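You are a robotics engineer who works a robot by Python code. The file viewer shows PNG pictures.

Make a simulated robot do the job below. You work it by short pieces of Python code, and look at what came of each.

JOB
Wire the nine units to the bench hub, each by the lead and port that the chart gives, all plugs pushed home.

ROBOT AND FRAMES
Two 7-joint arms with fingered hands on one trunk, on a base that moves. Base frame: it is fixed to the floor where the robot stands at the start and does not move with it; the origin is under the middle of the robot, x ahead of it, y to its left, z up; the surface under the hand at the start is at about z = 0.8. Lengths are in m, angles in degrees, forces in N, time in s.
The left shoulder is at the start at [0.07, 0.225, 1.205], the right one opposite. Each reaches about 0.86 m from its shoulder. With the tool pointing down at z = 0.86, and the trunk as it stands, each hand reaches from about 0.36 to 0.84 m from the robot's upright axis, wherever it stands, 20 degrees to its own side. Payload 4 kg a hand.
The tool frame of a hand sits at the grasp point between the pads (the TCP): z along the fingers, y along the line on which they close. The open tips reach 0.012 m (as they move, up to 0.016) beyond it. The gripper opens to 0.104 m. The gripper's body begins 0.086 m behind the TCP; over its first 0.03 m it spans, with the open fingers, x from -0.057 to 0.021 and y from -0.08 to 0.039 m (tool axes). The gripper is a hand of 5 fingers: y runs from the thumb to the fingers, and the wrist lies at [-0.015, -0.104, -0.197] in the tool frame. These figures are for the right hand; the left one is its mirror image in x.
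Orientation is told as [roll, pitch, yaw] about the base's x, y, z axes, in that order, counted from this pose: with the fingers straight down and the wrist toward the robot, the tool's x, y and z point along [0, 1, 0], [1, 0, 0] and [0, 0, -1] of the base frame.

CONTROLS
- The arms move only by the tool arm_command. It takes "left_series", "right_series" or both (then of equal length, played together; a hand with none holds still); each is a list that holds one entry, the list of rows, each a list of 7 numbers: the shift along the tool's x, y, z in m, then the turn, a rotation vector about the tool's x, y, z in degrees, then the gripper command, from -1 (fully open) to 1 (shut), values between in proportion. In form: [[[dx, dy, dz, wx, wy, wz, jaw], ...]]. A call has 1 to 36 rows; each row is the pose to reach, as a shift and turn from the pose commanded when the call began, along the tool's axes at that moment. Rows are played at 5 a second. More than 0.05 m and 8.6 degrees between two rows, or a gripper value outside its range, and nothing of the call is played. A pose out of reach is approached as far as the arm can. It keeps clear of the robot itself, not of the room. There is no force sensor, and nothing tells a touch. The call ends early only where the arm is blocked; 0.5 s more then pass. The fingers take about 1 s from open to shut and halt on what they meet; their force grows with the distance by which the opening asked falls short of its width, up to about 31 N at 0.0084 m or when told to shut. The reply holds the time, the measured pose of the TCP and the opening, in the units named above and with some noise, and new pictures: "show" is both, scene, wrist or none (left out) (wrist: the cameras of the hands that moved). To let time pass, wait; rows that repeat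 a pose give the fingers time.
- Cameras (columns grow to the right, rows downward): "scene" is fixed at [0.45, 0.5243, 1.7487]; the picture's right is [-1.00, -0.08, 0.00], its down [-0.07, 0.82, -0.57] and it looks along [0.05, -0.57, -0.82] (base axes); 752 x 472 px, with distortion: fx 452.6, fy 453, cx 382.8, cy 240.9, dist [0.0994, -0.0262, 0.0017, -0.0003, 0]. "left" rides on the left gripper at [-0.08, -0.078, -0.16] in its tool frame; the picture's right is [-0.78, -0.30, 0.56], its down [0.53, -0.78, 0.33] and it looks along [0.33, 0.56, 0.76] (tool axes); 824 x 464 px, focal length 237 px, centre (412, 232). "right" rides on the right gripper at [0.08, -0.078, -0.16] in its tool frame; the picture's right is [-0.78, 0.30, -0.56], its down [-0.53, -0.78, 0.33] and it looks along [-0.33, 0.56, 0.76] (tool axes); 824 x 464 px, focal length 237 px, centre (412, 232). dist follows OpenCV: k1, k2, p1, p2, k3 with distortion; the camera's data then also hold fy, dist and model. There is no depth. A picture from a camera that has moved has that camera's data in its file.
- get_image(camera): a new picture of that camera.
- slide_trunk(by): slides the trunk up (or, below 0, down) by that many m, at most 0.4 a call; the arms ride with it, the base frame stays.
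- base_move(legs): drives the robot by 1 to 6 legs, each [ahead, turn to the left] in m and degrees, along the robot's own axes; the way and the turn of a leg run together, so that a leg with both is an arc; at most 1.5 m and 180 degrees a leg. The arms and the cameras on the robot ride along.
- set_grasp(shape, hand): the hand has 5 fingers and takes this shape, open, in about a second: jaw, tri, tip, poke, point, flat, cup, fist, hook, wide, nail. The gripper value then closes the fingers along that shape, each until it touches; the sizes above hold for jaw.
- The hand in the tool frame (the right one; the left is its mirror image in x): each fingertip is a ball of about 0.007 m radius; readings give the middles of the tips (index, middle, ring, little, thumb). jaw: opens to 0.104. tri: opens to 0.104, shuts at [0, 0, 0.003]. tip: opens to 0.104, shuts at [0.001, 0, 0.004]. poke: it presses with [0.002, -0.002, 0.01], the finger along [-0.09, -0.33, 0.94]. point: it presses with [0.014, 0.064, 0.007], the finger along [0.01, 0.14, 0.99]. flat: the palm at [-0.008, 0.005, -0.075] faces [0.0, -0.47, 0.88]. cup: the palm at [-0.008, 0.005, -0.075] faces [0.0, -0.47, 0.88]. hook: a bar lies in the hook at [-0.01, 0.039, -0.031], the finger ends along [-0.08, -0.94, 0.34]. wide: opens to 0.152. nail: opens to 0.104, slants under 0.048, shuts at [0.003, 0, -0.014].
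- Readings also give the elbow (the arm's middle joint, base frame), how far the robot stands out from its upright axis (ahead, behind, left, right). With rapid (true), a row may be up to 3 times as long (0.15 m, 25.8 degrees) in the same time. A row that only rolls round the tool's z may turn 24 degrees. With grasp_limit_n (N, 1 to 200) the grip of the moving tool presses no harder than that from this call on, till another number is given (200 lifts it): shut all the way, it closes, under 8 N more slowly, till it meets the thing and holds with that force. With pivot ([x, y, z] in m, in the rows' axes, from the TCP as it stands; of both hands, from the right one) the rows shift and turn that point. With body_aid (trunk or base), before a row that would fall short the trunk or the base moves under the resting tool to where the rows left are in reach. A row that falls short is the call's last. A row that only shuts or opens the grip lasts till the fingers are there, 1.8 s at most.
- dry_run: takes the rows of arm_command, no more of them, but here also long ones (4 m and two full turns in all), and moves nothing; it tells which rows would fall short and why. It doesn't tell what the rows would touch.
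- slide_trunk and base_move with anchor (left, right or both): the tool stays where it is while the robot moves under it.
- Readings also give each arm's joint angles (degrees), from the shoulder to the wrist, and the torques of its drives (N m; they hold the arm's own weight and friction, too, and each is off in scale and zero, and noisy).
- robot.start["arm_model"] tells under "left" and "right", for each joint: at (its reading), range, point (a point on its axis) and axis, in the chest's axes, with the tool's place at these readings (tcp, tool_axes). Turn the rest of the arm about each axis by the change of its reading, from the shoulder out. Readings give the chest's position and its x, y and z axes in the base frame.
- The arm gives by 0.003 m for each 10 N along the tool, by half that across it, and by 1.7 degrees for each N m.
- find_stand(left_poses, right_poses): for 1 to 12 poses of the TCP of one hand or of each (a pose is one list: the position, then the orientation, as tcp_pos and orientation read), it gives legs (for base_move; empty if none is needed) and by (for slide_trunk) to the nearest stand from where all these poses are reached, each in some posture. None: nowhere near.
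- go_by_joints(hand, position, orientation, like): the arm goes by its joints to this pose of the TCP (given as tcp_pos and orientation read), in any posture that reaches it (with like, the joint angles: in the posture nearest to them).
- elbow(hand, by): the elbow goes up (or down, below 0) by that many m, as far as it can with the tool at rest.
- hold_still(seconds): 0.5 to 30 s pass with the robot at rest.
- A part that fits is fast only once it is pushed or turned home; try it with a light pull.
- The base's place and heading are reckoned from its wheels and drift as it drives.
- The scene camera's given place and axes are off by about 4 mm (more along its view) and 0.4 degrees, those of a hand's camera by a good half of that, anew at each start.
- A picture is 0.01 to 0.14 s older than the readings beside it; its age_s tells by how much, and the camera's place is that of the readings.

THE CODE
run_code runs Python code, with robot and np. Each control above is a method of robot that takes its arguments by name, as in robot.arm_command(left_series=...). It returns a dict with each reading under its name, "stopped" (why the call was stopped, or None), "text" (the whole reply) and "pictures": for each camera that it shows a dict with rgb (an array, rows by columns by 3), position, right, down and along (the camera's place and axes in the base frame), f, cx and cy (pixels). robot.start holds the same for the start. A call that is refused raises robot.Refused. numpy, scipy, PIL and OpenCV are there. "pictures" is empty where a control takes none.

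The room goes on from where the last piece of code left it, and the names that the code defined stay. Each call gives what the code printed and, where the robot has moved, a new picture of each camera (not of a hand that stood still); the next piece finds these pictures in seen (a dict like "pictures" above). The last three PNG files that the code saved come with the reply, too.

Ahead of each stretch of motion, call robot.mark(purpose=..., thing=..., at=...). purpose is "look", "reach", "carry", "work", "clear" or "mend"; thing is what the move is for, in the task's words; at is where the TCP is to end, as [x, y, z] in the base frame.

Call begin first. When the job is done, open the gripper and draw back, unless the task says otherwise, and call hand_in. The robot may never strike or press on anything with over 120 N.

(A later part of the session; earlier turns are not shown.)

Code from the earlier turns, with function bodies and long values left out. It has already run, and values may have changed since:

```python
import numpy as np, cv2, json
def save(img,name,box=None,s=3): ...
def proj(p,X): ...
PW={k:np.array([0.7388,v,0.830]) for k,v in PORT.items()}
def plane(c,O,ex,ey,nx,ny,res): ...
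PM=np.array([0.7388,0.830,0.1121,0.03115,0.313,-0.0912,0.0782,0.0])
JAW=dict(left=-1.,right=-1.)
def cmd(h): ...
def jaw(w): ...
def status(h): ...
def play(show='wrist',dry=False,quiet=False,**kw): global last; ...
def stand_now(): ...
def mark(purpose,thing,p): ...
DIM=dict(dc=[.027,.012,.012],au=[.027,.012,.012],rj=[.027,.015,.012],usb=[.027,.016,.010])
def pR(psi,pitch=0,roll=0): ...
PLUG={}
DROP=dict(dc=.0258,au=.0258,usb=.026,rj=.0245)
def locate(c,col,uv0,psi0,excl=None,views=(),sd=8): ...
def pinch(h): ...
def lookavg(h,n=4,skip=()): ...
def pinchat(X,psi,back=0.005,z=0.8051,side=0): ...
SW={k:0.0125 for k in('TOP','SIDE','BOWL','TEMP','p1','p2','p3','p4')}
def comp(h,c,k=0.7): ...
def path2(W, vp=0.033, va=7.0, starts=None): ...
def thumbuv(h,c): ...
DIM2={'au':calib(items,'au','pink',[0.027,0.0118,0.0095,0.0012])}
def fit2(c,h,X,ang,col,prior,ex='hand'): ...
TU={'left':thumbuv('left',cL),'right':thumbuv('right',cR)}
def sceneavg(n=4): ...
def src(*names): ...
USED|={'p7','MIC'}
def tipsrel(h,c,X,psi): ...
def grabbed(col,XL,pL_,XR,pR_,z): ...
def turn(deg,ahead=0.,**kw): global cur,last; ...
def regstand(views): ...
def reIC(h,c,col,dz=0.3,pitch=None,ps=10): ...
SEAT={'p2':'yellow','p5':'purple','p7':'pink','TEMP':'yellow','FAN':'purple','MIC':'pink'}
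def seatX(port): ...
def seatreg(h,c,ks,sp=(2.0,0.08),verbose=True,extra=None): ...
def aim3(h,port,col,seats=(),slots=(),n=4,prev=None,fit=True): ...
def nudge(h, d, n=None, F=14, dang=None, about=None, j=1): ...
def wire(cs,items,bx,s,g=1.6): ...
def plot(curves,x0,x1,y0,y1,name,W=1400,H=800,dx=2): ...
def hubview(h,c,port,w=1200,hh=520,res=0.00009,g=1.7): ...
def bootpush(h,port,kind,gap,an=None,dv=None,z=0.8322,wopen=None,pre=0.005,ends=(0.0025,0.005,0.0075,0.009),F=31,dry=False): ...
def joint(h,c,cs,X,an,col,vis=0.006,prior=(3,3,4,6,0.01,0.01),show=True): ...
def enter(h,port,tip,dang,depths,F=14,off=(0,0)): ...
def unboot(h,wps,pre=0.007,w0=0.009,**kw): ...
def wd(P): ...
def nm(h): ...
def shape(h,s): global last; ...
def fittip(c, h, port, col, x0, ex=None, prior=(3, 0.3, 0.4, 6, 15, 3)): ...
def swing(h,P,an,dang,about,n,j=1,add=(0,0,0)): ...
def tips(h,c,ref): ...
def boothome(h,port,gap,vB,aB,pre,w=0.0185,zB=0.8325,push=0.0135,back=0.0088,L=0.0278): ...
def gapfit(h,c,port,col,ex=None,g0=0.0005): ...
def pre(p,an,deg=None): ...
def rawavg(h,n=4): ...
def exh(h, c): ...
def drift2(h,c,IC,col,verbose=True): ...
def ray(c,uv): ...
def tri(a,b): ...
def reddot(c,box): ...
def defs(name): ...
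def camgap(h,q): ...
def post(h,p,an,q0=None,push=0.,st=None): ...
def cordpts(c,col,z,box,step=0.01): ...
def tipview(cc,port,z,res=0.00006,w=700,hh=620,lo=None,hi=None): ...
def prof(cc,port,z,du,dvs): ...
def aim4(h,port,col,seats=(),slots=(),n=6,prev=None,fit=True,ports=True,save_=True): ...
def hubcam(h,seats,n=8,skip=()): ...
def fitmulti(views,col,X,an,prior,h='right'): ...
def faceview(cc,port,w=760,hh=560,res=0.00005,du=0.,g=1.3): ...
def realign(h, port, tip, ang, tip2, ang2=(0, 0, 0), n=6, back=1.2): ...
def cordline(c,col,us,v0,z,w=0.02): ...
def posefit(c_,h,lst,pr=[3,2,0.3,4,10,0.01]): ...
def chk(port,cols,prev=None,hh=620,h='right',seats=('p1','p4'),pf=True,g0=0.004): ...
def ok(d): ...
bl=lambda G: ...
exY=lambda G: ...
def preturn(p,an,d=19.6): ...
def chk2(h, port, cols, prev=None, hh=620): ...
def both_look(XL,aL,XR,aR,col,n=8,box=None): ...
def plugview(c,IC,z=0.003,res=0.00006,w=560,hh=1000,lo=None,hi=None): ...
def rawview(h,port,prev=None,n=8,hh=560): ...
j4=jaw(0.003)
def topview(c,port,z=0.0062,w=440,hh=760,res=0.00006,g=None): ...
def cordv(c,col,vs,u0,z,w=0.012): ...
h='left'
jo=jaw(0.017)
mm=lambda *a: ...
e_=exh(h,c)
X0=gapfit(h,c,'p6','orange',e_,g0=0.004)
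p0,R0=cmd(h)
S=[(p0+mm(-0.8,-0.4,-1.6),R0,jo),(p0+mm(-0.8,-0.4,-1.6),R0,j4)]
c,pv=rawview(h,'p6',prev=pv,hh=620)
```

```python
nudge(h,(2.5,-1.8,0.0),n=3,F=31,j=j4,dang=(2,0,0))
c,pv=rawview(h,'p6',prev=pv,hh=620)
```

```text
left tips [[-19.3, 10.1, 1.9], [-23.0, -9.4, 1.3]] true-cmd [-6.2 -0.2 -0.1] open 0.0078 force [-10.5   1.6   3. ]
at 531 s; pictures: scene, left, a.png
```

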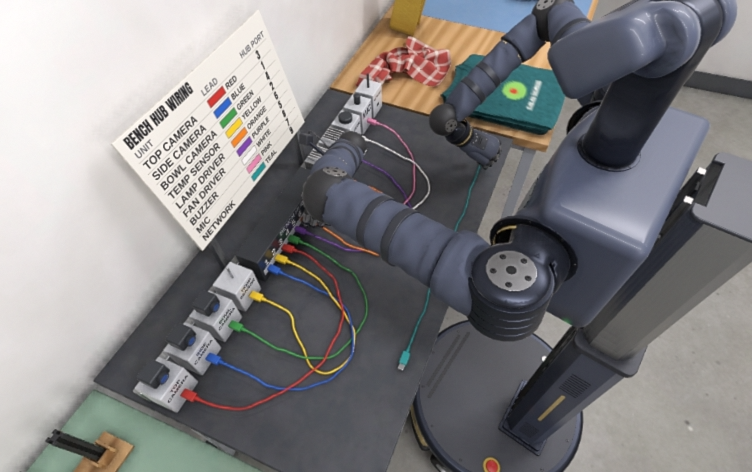

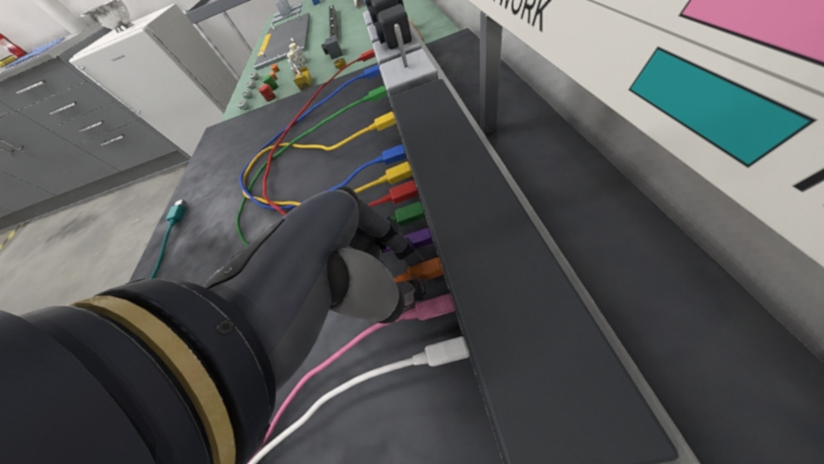

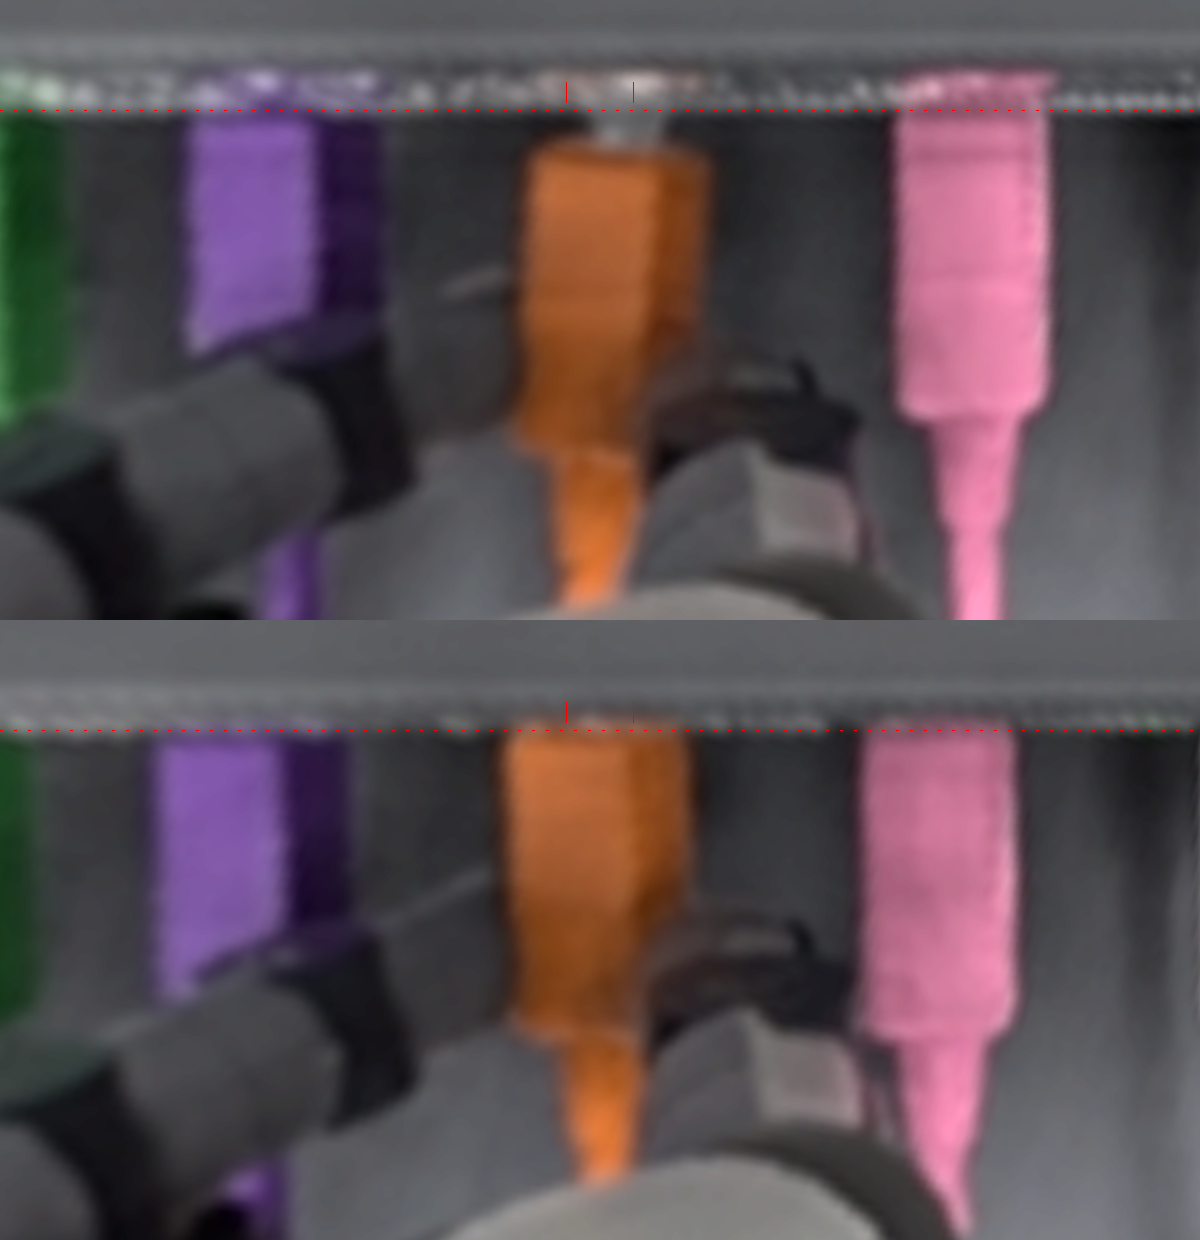

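```python
nudge(h,(2.3,0.2,0.2),n=2,F=31,j=j4)
c,pv=rawview(h,'p6',prev=pv,hh=620)
```

```text
left tips [[-18.6, 9.3, 2.8], [-22.3, -10.2, 2.2]] true-cmd [-7.8 -1.2  0.6] open 0.0078 force [-14.2   0.3   4.7]
at 531 s; pictures: scene, a.png
```

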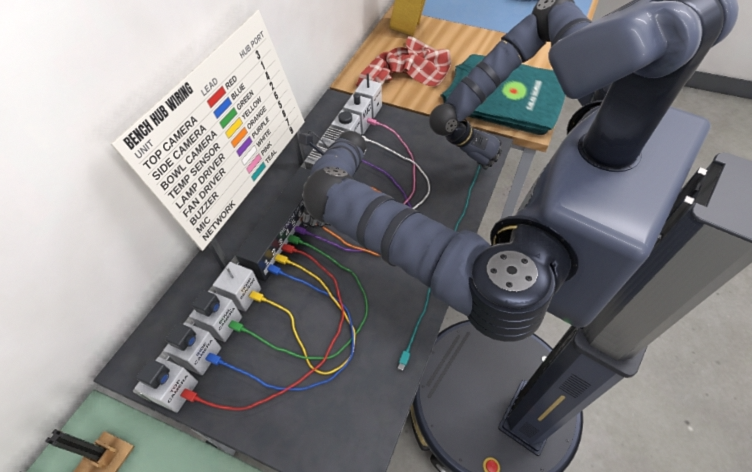

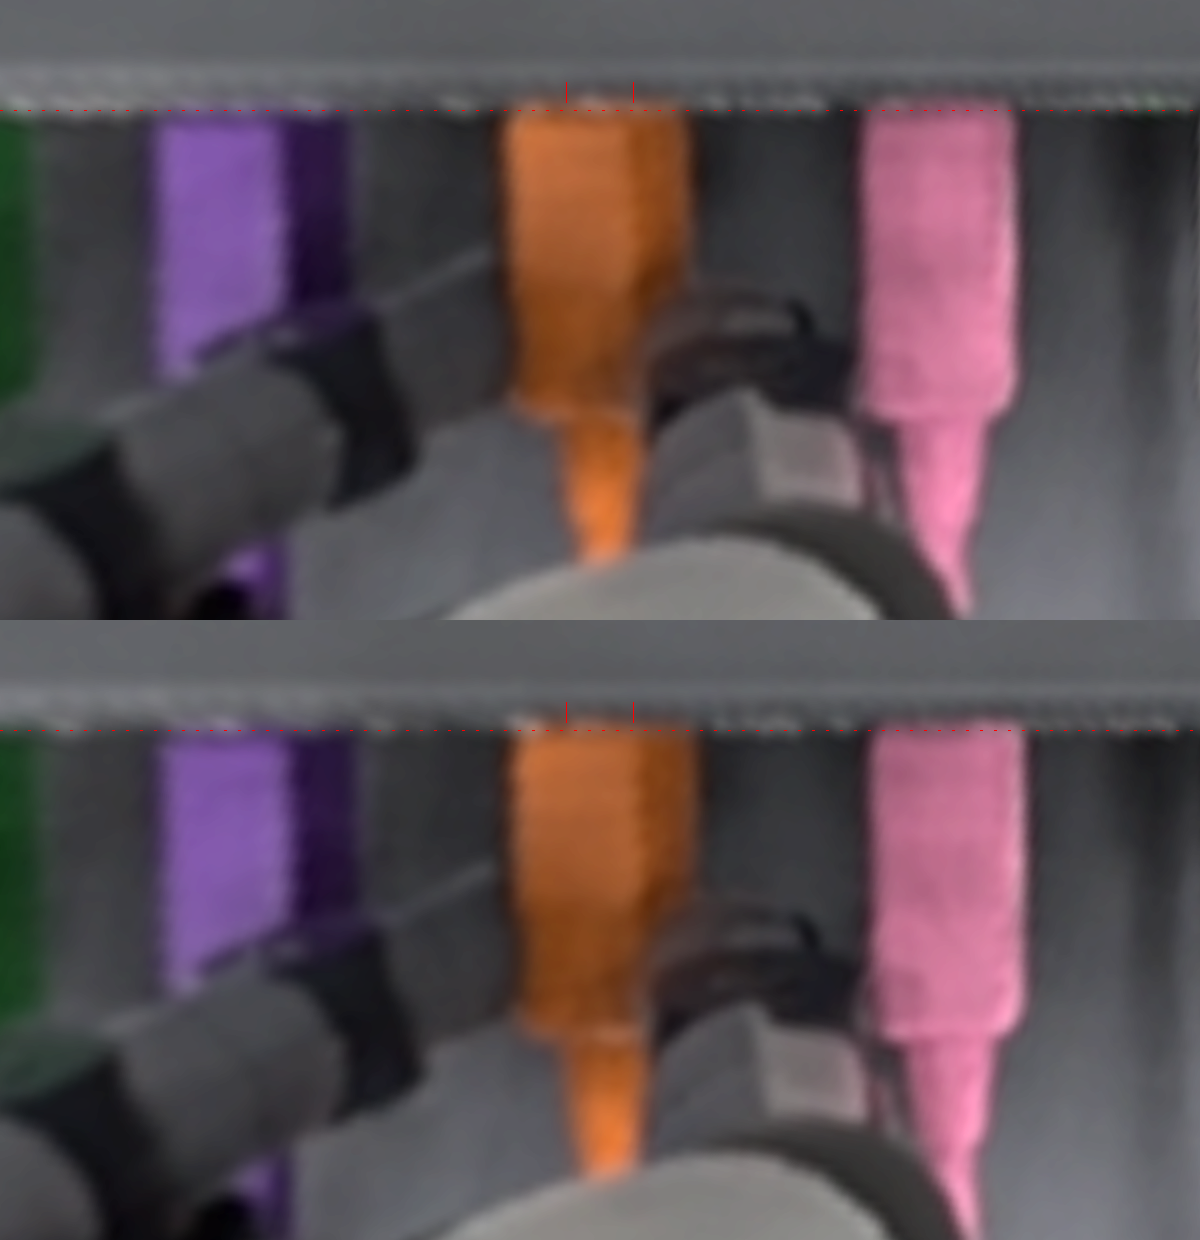

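```python
USED.add('p6'); SEAT['p6']='orange'
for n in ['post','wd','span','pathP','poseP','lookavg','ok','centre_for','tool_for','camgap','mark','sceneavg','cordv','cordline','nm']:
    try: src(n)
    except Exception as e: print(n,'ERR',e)
print(PLUG['tealL'],PLUG['tealR'],PM,DROP,DIM2)
print(stand_now())
```

```text
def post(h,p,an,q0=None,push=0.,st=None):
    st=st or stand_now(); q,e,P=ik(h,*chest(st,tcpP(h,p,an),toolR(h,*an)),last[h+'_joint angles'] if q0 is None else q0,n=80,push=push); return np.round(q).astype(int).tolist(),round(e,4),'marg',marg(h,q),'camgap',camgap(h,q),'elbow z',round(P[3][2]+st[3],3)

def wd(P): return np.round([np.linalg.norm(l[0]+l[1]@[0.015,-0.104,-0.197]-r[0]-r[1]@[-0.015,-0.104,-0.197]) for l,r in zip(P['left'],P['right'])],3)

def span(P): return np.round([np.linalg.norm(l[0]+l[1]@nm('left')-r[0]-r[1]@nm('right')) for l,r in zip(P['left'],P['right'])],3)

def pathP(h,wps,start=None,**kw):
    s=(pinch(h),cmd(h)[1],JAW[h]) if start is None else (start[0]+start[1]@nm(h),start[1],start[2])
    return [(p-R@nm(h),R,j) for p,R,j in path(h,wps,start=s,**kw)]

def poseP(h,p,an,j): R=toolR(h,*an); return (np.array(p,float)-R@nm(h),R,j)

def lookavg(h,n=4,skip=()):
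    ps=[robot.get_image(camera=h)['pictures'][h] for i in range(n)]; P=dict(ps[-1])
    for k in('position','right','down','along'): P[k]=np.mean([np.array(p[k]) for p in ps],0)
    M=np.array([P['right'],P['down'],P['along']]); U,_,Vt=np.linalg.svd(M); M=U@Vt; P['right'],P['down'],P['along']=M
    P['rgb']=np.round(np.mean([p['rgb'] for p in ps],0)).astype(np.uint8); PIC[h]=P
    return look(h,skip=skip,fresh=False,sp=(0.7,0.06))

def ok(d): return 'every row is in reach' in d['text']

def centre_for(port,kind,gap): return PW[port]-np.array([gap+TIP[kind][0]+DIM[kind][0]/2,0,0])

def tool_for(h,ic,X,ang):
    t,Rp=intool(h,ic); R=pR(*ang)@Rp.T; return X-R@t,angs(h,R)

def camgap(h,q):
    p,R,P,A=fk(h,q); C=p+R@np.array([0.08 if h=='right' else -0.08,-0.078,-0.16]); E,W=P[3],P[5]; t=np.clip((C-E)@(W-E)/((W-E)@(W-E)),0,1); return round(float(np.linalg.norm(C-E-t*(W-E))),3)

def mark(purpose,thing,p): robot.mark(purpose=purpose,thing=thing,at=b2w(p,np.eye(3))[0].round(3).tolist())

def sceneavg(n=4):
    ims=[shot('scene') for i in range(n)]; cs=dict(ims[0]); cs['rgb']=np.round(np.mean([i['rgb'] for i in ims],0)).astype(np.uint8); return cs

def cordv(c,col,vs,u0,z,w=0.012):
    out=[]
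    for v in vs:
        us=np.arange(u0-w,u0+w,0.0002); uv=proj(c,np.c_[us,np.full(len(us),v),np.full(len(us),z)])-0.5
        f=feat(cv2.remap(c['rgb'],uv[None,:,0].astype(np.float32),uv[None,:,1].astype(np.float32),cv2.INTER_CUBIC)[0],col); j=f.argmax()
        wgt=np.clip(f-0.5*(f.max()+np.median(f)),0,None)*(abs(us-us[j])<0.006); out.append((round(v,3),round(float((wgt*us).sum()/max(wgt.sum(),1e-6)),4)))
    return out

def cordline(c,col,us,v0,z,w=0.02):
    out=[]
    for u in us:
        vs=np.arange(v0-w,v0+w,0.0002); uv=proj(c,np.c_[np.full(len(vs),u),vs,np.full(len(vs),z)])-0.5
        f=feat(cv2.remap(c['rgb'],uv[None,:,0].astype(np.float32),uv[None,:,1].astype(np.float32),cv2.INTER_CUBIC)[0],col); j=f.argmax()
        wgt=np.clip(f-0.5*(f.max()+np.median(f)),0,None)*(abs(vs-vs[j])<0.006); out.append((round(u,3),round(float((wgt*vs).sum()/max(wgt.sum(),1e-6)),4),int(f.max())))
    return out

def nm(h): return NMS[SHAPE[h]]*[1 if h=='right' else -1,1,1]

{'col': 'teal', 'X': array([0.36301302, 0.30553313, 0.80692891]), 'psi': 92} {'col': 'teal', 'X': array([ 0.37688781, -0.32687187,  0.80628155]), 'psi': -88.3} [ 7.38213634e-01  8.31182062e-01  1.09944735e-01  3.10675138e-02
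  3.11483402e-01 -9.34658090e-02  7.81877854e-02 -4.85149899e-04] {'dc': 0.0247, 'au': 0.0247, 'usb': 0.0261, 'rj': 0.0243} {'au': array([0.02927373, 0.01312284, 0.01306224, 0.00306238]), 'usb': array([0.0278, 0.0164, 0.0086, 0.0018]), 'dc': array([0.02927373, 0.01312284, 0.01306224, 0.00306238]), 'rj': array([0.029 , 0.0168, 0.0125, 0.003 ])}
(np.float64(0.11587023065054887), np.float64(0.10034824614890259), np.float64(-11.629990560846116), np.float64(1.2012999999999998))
at 531 s; pictures: none, as the robot has not moved
```

```python
for lean in(18,22,26,30):
    for yaw in(0,5):
        print('L p9',lean,yaw,post('left',PW['p9']+mm(-26,0,2),(yaw,lean,0)), post('left',PW['p9']+mm(-45,0,2),(yaw,lean,0))[3])
for lean in(18,22,26,30):
    print('R NET',lean,post('right',PW['NET']+mm(-16,0,2),(-2,lean,0)))
print('L grasp',post('left',np.array([0.363,0.299,0.809]),(92,24,0)))
print('R grasp',post('right',np.array([0.377,-0.321,0.809]),(-88,26,0)))
status('right')
cs=sceneavg(4); save(cs['rgb'],'a.png',s=1.8)
```

```text
L p9 18 0 ([80, -16, -119, 40, -103, 96, -12], np.float64(0.0001), 'marg', 6.6, 'camgap', 0.105, 'elbow z', np.float64(1.14)) 8.3
L p9 18 5 ([79, -19, -119, 33, -101, 98, -12], np.float64(0.0002), 'marg', 3.8, 'camgap', 0.105, 'elbow z', np.float64(1.132)) 6.2
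L p9 22 0 ([81, -16, -120, 44, -105, 96, -7], np.float64(0.0), 'marg', 7.3, 'camgap', 0.105, 'elbow z', np.float64(1.142)) 8.6
L p9 22 5 ([79, -18, -120, 37, -103, 98, -7], np.float64(0.0001), 'marg', 4.6, 'camgap', 0.105, 'elbow z', np.float64(1.134)) 6.5
L p9 26 0 ([81, -15, -121, 47, -107, 96, -2], np.float64(0.0), 'marg', 7.6, 'camgap', 0.105, 'elbow z', np.float64(1.142)) 8.6
L p9 26 5 ([79, -18, -121, 40, -105, 97, -2], np.float64(0.0001), 'marg', 5.0, 'camgap', 0.105, 'elbow z', np.float64(1.134)) 6.5
L p9 30 0 ([81, -15, -123, 50, -109, 96, 3], np.float64(0.0), 'marg', 7.6, 'camgap', 0.105, 'elbow z', np.float64(1.142)) 8.4
L p9 30 5 ([79, -18, -122, 43, -107, 97, 3], np.float64(0.0001), 'marg', 5.0, 'camgap', 0.105, 'elbow z', np.float64(1.134)) 6.3
R NET 18 ([89, 32, -127, 64, -119, 62, -42], np.float64(0.0001), 'marg', 19.5, 'camgap', 0.105, 'elbow z', np.float64(1.185))
R NET 22 ([90, 33, -129, 67, -123, 60, -35], np.float64(0.0001), 'marg', 17.9, 'camgap', 0.105, 'elbow z', np.float64(1.188))
R NET 26 ([90, 34, -131, 70, -127, 58, -28], np.float64(0.0001), 'marg', 16.2, 'camgap', 0.105, 'elbow z', np.float64(1.19))
R NET 30 ([91, 35, -133, 73, -132, 57, -21], np.float64(0.0), 'marg', 14.5, 'camgap', 0.105, 'elbow z', np.float64(1.192))
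L grasp ([71, 47, -115, 123, -84, 85, 98], np.float64(0.0001), 'marg', 20.6, 'camgap', 0.053, 'elbow z', np.float64(1.116))
R grasp ([84, 48, -125, 107, -92, 96, 58], np.float64(0.0), 'marg', 18.8, 'camgap', 0.068, 'elbow z', np.float64(1.166))
right t 531.1 stop None pos [ 0.3739 -0.3071  0.8433] ang [-88.1  26.1   0.6] err mm [-3.   0.6  1. ] deg [-0.1 -0.3 -0.1] open 0.0268
   q [87.7, 48.9, -123.3, 112.3, -89.6, 99.2, 60.5] tq [11.56, 0.05, 7.15, 1.81, 0.48, 0.61, -0.03] idx [-0.1 20.8  4.1] thumb [ -0.8 -20.7   2.7] chest z 1.2013
at 531 s; pictures: a.png
```

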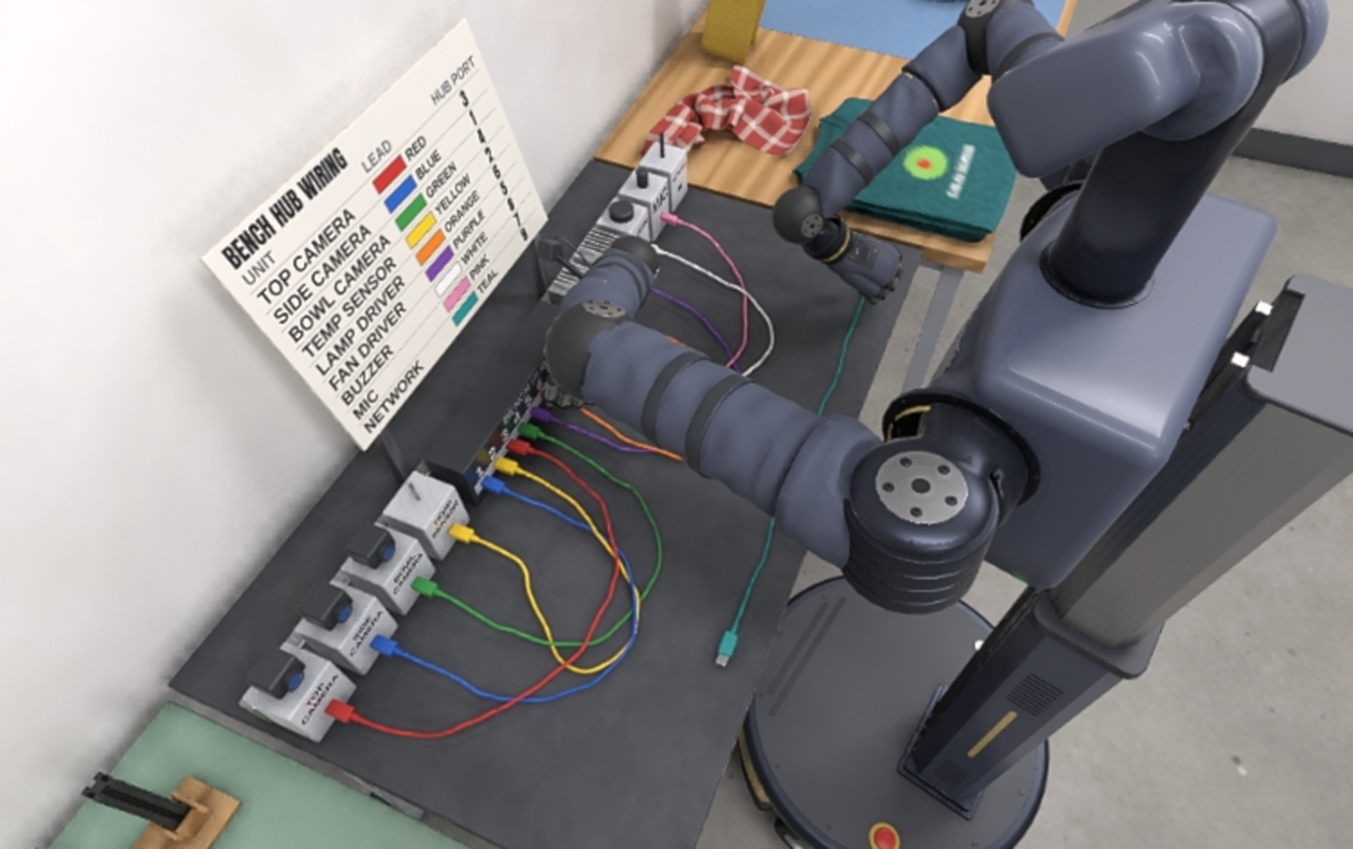

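```python
h='left'; p0,R0=cmd(h); jo=jaw(0.017)
mark('clear','orange lead, plug at hub port 6',p0+mm(-9,0.5,30))
S=[(p0+mm(-4,0.4,-0.3),R0,j4),(p0+mm(-7.3,0.7,-0.5),R0,j4),(p0+mm(-7.3,0.7,-0.5),R0,jo),(p0+mm(-7.6,0.7,5),R0,jo),(p0+mm(-8.5,0.7,16),R0,jo),(p0+mm(-11,0.7,32),R0,jo)]
d=play(left=S,dry=True)
jt=jaw(0.026)
P=path2({'left':[((0.63,0.13,0.895),(25,22,0),jo),((0.45,0.255,0.885),(75,23,0),jt),((0.363,0.289,0.84),(92,24,0),jt)]},starts={'left':S[-1]})
d=play(left=S+P['left'],dry=True)
if ok(d):
    play(left=S,grasp_limit_n=31,quiet=True)
    cO=rawavg(h,8); pvO=hubview(h,cO,'p6',hh=620); save(pvO,'a.png',s=1)
```

```text
6 rows: every row is in reach
left fingertips at the last pose, as now bent (base frame): [[0.709, -0.141, 0.865], [0.673, -0.147, 0.918], [0.655, -0.144, 0.918], [0.642, -0.142, 0.919], [0.699, -0.159, 0.864]]
21 rows: every row is in reach
left fingertips at the last pose, as now bent (base frame): [[0.425, 0.163, 0.84], [0.429, 0.125, 0.892], [0.425, 0.107, 0.892], [0.422, 0.094, 0.893], [0.443, 0.152, 0.84]]
at 534 s; pictures: scene, left, a.png
```

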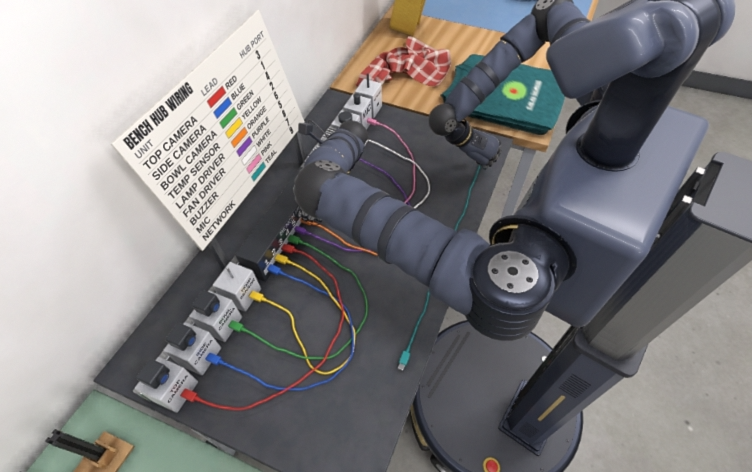

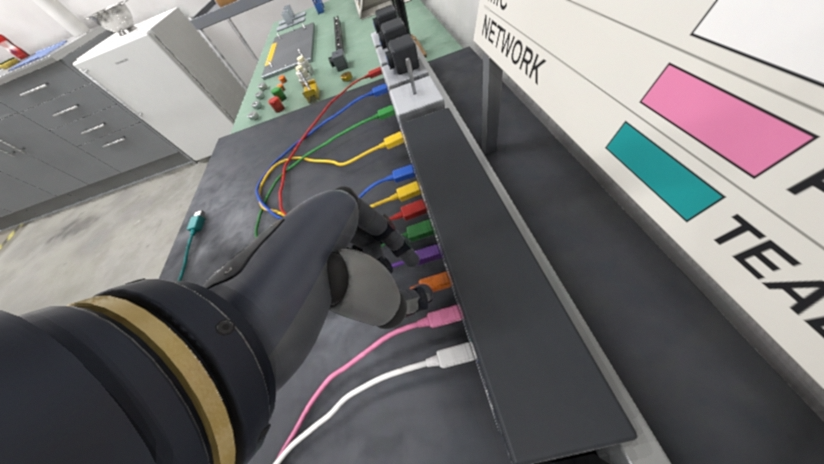

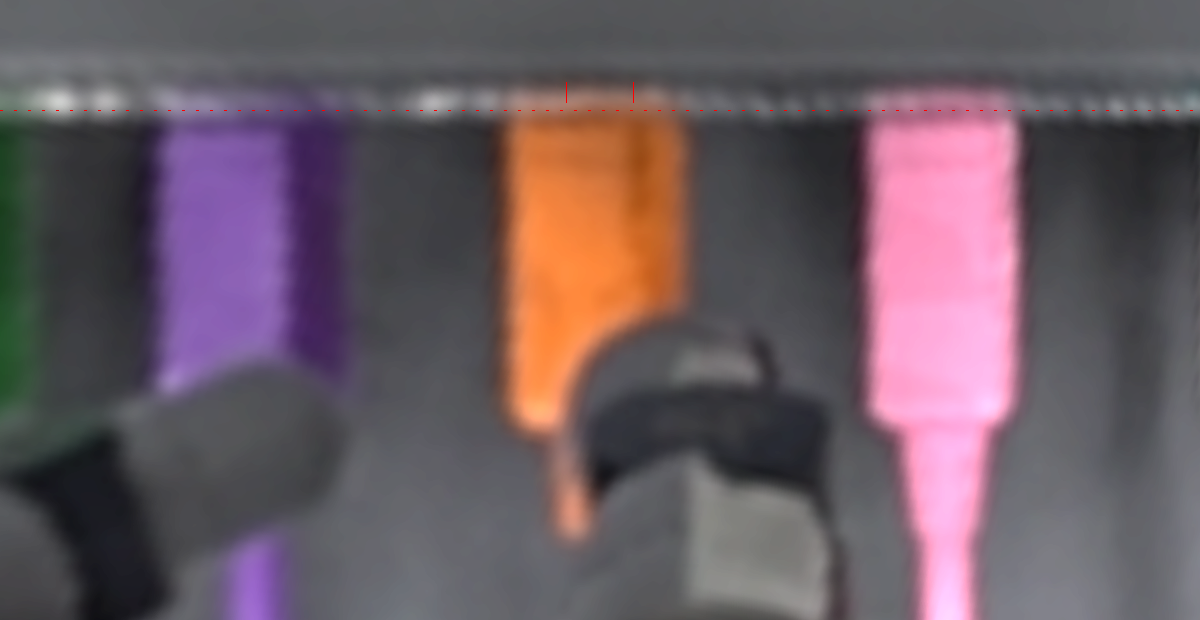

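```python
mark('reach','teal lead, left plug',np.array([0.363,0.299,0.809]))
play(left=P['left'],grasp_limit_n=10)
cL=lookavg('left',6,skip=('tealL',)); cR=lookavg('right',6,skip=('tealR',))
TU['left']=thumbuv('left',cL); TU['right']=thumbuv('right',cR)
XL,aL=locate(cL,'teal',(0.363,0.3055),92,excl=exh('left',cL)); XR,aR=locate(cR,'teal',(0.377,-0.327),-88,excl=exh('right',cR))
def zoomat(c,X,r=45,s=8,g=1.3):
    uv=proj(c,[X])[0]; x,y=int(uv[0]),int(uv[1]); im=c['rgb'][max(0,y-r):y+r,max(0,x-r):x+r].astype(float)*g
    return cv2.resize(np.clip(im,0,255).astype(np.uint8),None,fx=s,fy=s,interpolation=cv2.INTER_CUBIC)
save(np.hstack([zoomat(cL,XL),zoomat(cR,XR)]),'a.png',s=1)
```

```text
left t 537.0 stop None pos [0.3613 0.2866 0.8434] ang [92.2 23.9  0.1] err mm [-1.8  0.8  1. ] deg [-0.1  0.1  0.2] open 0.0228
   q [87.1, 41.8, -127.4, 127.5, -74.4, 76.3, 98.9] tq [13.02, 1.74, 6.41, 4.8, 0.47, 0.55, -0.15] idx [ 0.3 19.5  4.3] thumb [ -0.2 -20.    3.1] chest z 1.2002
teal [0.3632 0.3062 0.8069] 91.2 [0.07 0.05 0.35] 0.05
teal [ 0.3786 -0.3256  0.8069] -88.4 [0.07 0.05 0.33] 0.044
at 537 s; pictures: scene, left, a.png
```

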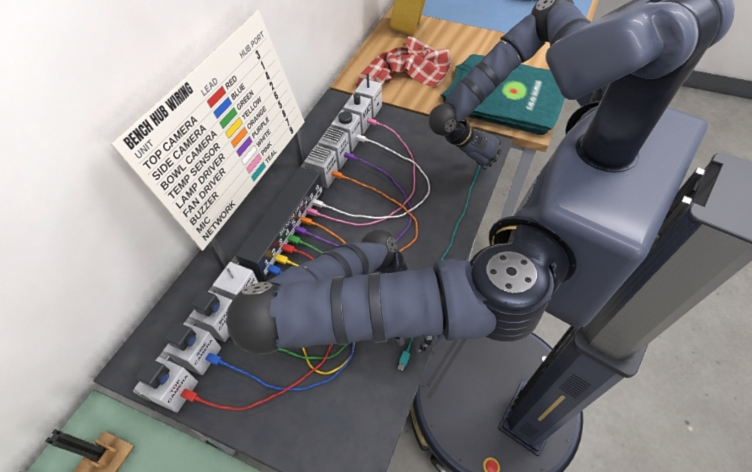

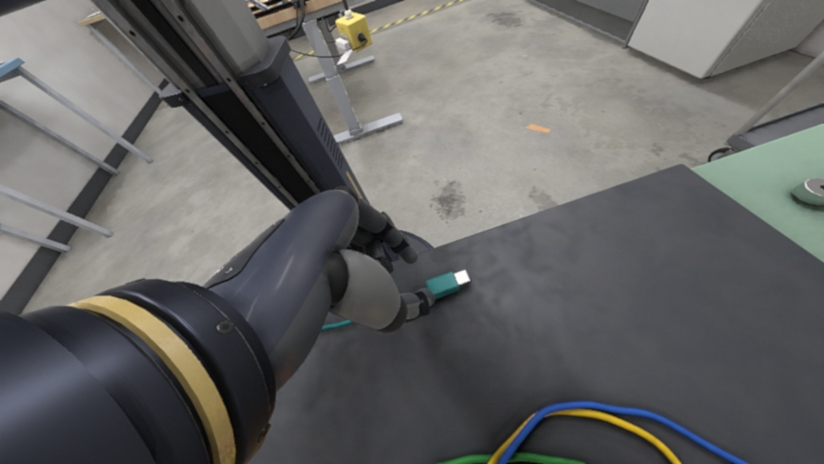

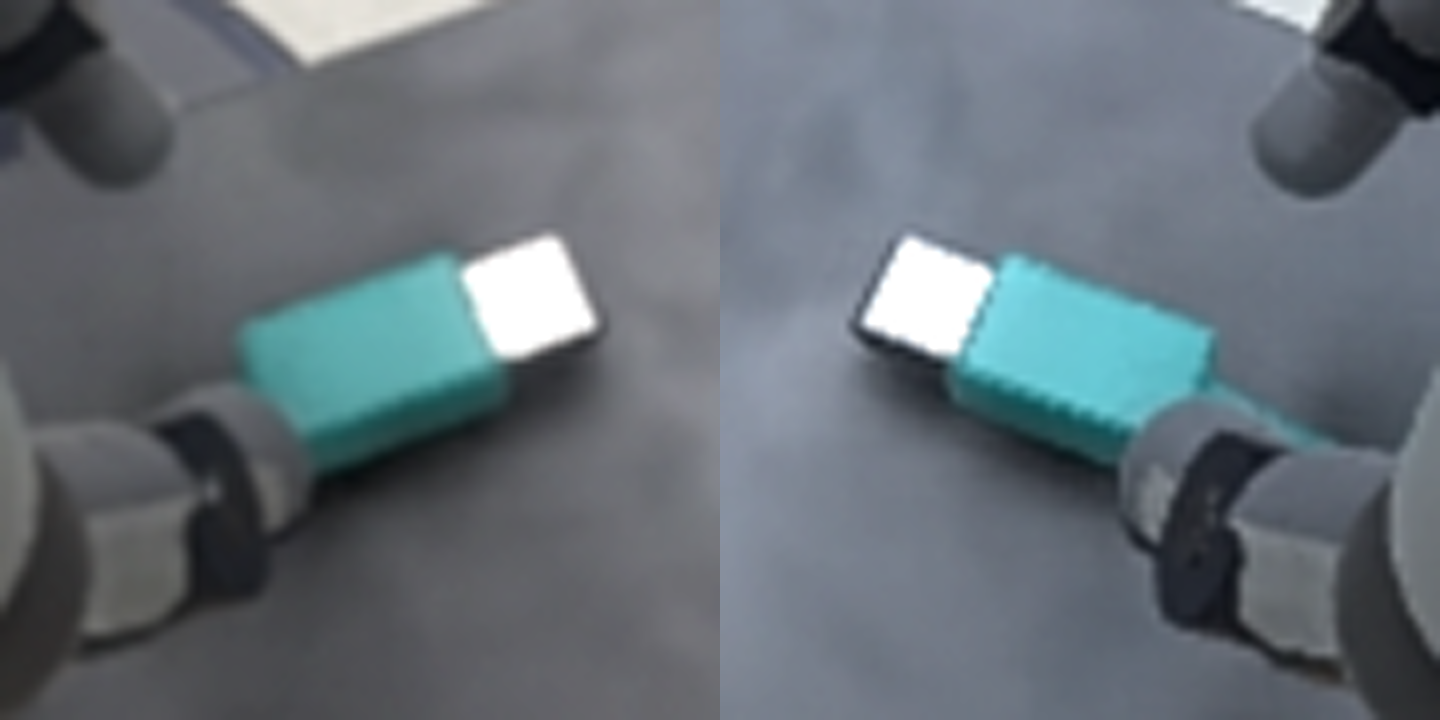

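```python
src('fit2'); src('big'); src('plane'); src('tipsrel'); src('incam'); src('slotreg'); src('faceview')
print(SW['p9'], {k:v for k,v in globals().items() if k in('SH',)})
def orth(c,X,psi,z,w=900,hh=500,res=0.00007,g=1.3):
    R=pR(psi); im=np.clip(plane(c,[X[0],X[1],z],R[:,0],-R[:,1],w,hh,res)*g,0,255).astype(np.uint8).copy()
    for dx in range(-30,31,5):
        for dy in range(-15,16,5): cv2.circle(im,(int(w/2+dx*1e-3/res),int(hh/2-dy*1e-3/res)),1,(255,0,0),-1)
    return im
save(np.vstack([orth(cL,XL,aL[0],0.8131),orth(cR,XR,aR[0],0.8131)]),'a.png',s=1.2)
```

```text
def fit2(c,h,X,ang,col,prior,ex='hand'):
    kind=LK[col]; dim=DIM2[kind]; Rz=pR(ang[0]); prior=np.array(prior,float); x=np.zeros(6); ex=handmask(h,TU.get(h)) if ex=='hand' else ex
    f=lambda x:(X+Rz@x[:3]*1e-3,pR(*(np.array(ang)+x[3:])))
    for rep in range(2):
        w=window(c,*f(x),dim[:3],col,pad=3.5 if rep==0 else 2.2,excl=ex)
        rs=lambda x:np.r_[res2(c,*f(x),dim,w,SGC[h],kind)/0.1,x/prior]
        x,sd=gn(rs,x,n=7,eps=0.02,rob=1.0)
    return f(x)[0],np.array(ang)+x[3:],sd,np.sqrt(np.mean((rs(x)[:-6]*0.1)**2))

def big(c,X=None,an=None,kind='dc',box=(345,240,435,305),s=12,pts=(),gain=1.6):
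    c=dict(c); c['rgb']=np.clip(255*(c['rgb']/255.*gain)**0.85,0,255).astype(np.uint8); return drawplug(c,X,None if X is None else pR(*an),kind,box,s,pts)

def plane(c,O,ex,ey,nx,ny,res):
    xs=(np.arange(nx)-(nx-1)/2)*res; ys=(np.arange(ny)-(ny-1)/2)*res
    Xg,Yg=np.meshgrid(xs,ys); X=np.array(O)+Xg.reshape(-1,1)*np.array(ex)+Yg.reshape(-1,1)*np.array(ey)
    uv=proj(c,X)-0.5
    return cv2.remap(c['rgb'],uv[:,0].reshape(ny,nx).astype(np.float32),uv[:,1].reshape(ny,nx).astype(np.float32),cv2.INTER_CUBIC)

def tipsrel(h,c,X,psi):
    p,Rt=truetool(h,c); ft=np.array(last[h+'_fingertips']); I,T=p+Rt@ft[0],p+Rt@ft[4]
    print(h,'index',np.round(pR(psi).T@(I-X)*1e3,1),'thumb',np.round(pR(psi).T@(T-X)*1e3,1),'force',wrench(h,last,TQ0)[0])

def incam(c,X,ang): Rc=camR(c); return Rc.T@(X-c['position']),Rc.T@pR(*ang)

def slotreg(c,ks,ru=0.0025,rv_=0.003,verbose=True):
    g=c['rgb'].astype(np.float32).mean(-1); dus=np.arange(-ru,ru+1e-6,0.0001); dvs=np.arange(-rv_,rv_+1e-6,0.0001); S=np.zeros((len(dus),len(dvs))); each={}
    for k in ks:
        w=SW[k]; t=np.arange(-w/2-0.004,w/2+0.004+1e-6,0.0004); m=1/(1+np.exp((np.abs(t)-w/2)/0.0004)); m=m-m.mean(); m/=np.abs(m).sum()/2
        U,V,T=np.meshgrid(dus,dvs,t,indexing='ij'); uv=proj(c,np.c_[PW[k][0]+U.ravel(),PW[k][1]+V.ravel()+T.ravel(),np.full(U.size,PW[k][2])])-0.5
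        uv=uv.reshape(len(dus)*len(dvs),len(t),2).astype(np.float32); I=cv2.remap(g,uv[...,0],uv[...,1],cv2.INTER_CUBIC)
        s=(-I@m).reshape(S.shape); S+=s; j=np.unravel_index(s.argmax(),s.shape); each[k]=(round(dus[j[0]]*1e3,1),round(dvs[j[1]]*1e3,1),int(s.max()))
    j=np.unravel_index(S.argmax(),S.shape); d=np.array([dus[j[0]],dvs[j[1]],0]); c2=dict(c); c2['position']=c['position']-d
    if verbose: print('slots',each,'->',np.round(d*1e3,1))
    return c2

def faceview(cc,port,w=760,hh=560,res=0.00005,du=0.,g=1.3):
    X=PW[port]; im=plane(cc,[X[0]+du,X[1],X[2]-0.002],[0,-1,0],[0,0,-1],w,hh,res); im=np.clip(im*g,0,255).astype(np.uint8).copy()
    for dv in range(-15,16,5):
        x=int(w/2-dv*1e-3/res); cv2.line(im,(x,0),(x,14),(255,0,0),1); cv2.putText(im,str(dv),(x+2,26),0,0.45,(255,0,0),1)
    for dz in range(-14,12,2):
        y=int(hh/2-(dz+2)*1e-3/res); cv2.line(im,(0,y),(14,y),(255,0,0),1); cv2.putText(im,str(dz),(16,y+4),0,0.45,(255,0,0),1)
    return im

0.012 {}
at 537 s; pictures: a.png
```

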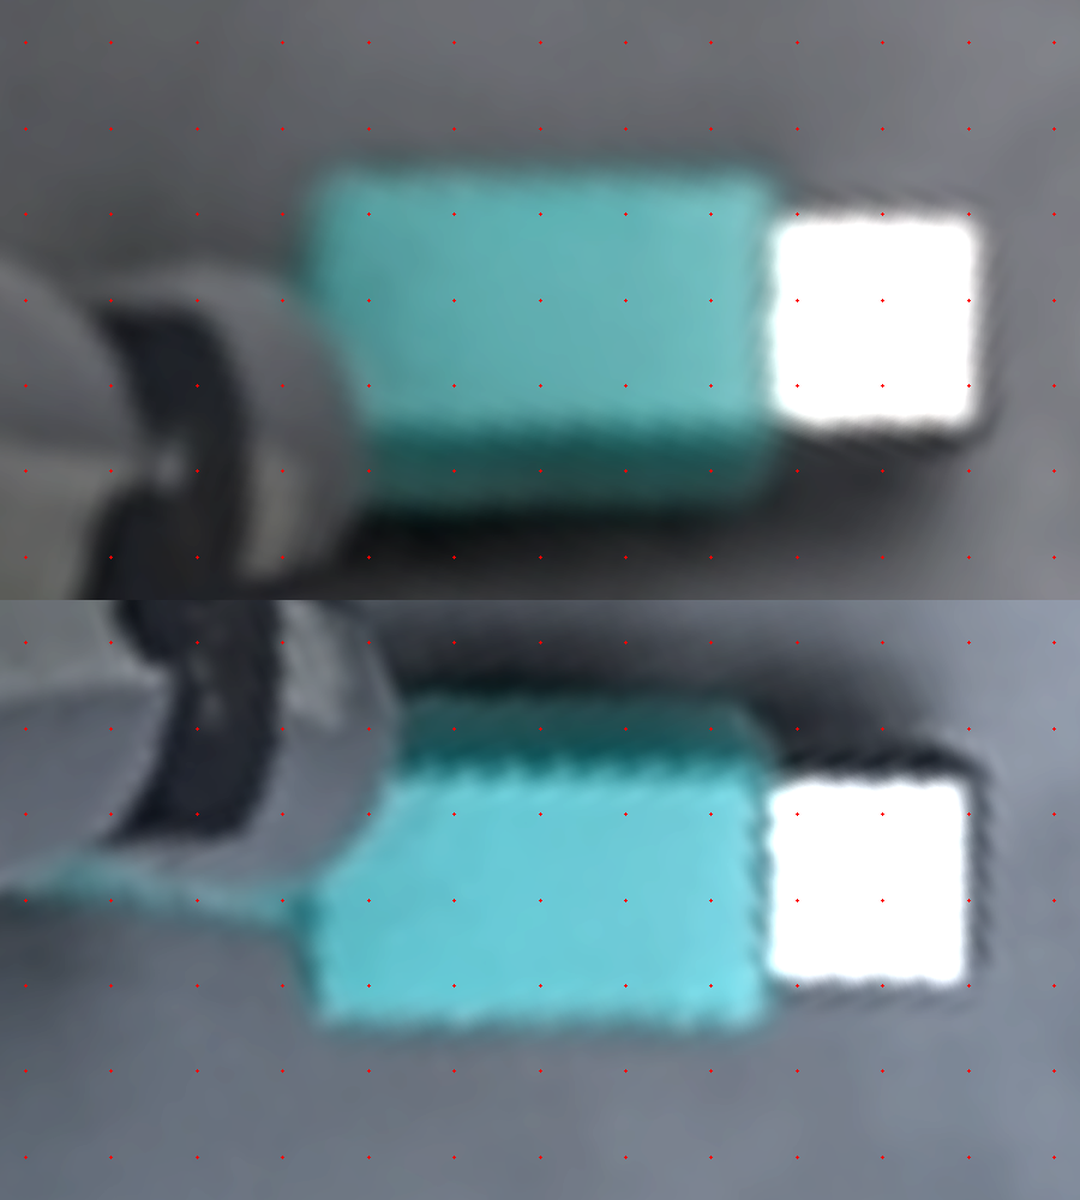

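```python
DIM['rj']=[0.027,0.0154,0.011]
best=[]
for dm in([0.0278,0.0162,0.0118,0.002],[0.0278,0.016,0.011,0.0018],[0.0285,0.0165,0.0125,0.003],[0.029,0.0168,0.0125,0.003],[0.0278,0.016,0.012,0.0018],[0.028,0.0162,0.013,0.002]):
    DIM2['rj']=np.array(dm); r=[]
    for h_,c_,X_,a_ in(('left',cL,XL,aL),('right',cR,XR,aR)):
        X1,a1,sd,rms=fit2(c_,h_,np.r_[X_[:2],0.8066],(a_[0],0,0),'teal',[4,4,0.01,8,0.01,0.01],ex=exh(h_,c_)); r.append((np.round(X1,4).tolist(),round(a1[0],1),round(rms,4)))
    print(dm,r); best.append((r[0][2]+r[1][2],dm))
DIM2['rj']=np.array(min(best)[1]); print(DIM2['rj'])
XL[2]=XR[2]=0.8066
gL=pinchat(XL,aL[0],back=0.007,z=0.809)+comp('left',cL,0.6); gR=pinchat(XR,aR[0],back=0.007,z=0.809)+comp('right',cR,0.6)
print(gL,gR,comp('left',cL,1),comp('right',cR,1),pinch('left'),pinch('right'))
jt=jaw(0.024)
P=path2({'left':[(gL+mm(0,-1,11),(aL[0],26.5,0),jt),(gL,(aL[0],27,0),jt)],'right':[(gR+mm(0,1,11),(aR[0],27,0),JAW['right']),(gR,(aR[0],27,0),JAW['right'])]},vp=0.012)
print(JAW); d=play(**P,dry=True)
print(post('left',gL,(aL[0],27,0)),post('right',gR,(aR[0],27,0)))
```

```text
[0.0278, 0.0162, 0.0118, 0.002] [([0.3631, 0.3061, 0.8066], np.float64(91.2), np.float64(0.0476)), ([0.3785, -0.3256, 0.8066], np.float64(-88.4), np.float64(0.0482))]
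[0.0278, 0.016, 0.011, 0.0018] [([0.363, 0.3061, 0.8066], np.float64(91.2), np.float64(0.0525)), ([0.3784, -0.3256, 0.8066], np.float64(-88.3), np.float64(0.0488))]
[0.0285, 0.0165, 0.0125, 0.003] [([0.363, 0.306, 0.8066], np.float64(91.3), np.float64(0.0523)), ([0.3785, -0.3255, 0.8066], np.float64(-88.4), np.float64(0.052))]
[0.029, 0.0168, 0.0125, 0.003] [([0.3631, 0.3059, 0.8066], np.float64(91.3), np.float64(0.0519)), ([0.3786, -0.3253, 0.8066], np.float64(-88.3), np.float64(0.0513))]
[0.0278, 0.016, 0.012, 0.0018] [([0.3631, 0.3061, 0.8066], np.float64(91.2), np.float64(0.0494)), ([0.3786, -0.3255, 0.8066], np.float64(-88.4), np.float64(0.0498))]
[0.028, 0.0162, 0.013, 0.002] [([0.3633, 0.306, 0.8066], np.float64(91.3), np.float64(0.0474)), ([0.3787, -0.3254, 0.8066], np.float64(-88.4), np.float64(0.0514))]
[0.0278 0.0162 0.0118 0.002 ]
[0.36543829 0.29847958 0.809     ] [ 0.37895744 -0.31826437  0.809     ] [ 0.00344454 -0.00119593 -0.        ] [ 0.00089004  0.00055993 -0.        ] [0.363 0.289 0.84 ] [ 0.377 -0.311  0.84 ]
{'left': 0.5, 'right': 0.5}
5 rows: every row is in reach
left fingertips at the last pose, as now bent (base frame): [[0.422, 0.171, 0.808], [0.435, 0.134, 0.849], [0.433, 0.117, 0.849], [0.43, 0.104, 0.851], [0.459, 0.159, 0.809]]
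right fingertips at the last pose, as now bent (base frame): [[0.241, -0.415, 0.807], [0.273, -0.391, 0.85], [0.28, -0.376, 0.849], [0.285, -0.363, 0.85], [0.279, -0.426, 0.808]]
([83, 39, -130, 122, -77, 76, 98], np.float64(0.0), 'marg', 17.3, 'camgap', 0.067, 'elbow z', np.float64(1.156)) ([84, 47, -125, 107, -92, 97, 59], np.float64(0.0), 'marg', 18.3, 'camgap', 0.066, 'elbow z', np.float64(1.164))
at 537 s; pictures: scene
```

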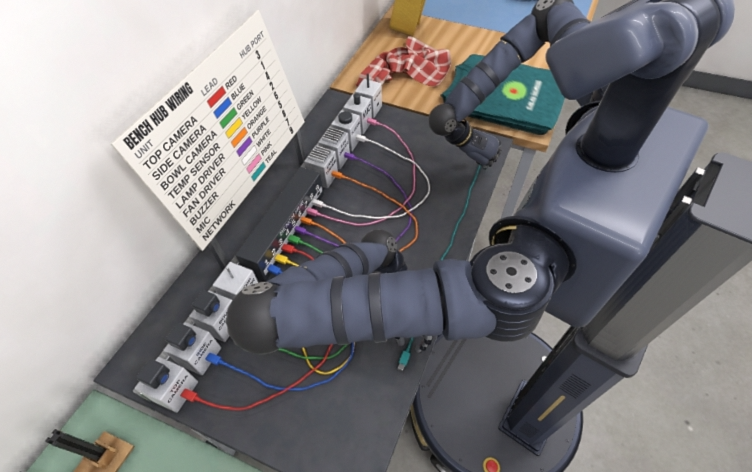

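```python
jt=JAW['left']
P=path2({'left':[(gL+mm(0,-1,11),(aL[0],26.5,0),jt),(gL,(aL[0],27,0),jt)],'right':[(gR+mm(0,1,11),(aR[0],27,0),jt),(gR,(aR[0],27,0),jt)]},vp=0.012)
mark('reach','teal lead, both plugs',gL)
play(**P,grasp_limit_n=10)
O=both_look(XL,aL,XR,aR,'teal')
```

```text
left t 538.5 stop None pos [0.3641 0.2941 0.8125] ang [91.3 26.5  0.2] err mm [-1.4 -1.   1.3] deg [-0.5  0.2  0.1] open 0.0233
   q [80.3, 40.8, -126.0, 122.4, -78.7, 78.5, 98.6] tq [11.61, 2.23, 5.21, 4.39, 0.18, 0.4, -0.16] idx [ 0.3 19.5  4.3] thumb [ -0.2 -20.    3.1] chest z 1.2022
right t 538.5 stop None pos [ 0.3786 -0.3138  0.8118] ang [-88.6  26.8   0.2] err mm [-0.3  1.1  0.6] deg [ 0.2 -0.2 -0.2] open 0.0267
   q [83.8, 47.1, -124.2, 107.6, -92.0, 96.6, 59.4] tq [10.55, 0.4, 6.43, 1.37, 0.45, 0.35, -0.09] idx [-0.1 20.8  4.1] thumb [ -0.8 -20.7   2.7] chest z 1.2022
left [0.3637 0.3062 0.8066] 91.0 0.062 open 0.0233
left index [-9.4 20.4  3.2] thumb [ -9.2 -19.1   4.3] force [12.2 -1.8  9. ]
right [ 0.3772 -0.3259  0.8066] -88.2 0.063 open 0.0267
right index [ -8.6 -21.1   2.4] thumb [-9.6 20.4  3.5] force [0.9 1.5 3.8]
at 539 s; pictures: scene, right, left, a.png
```

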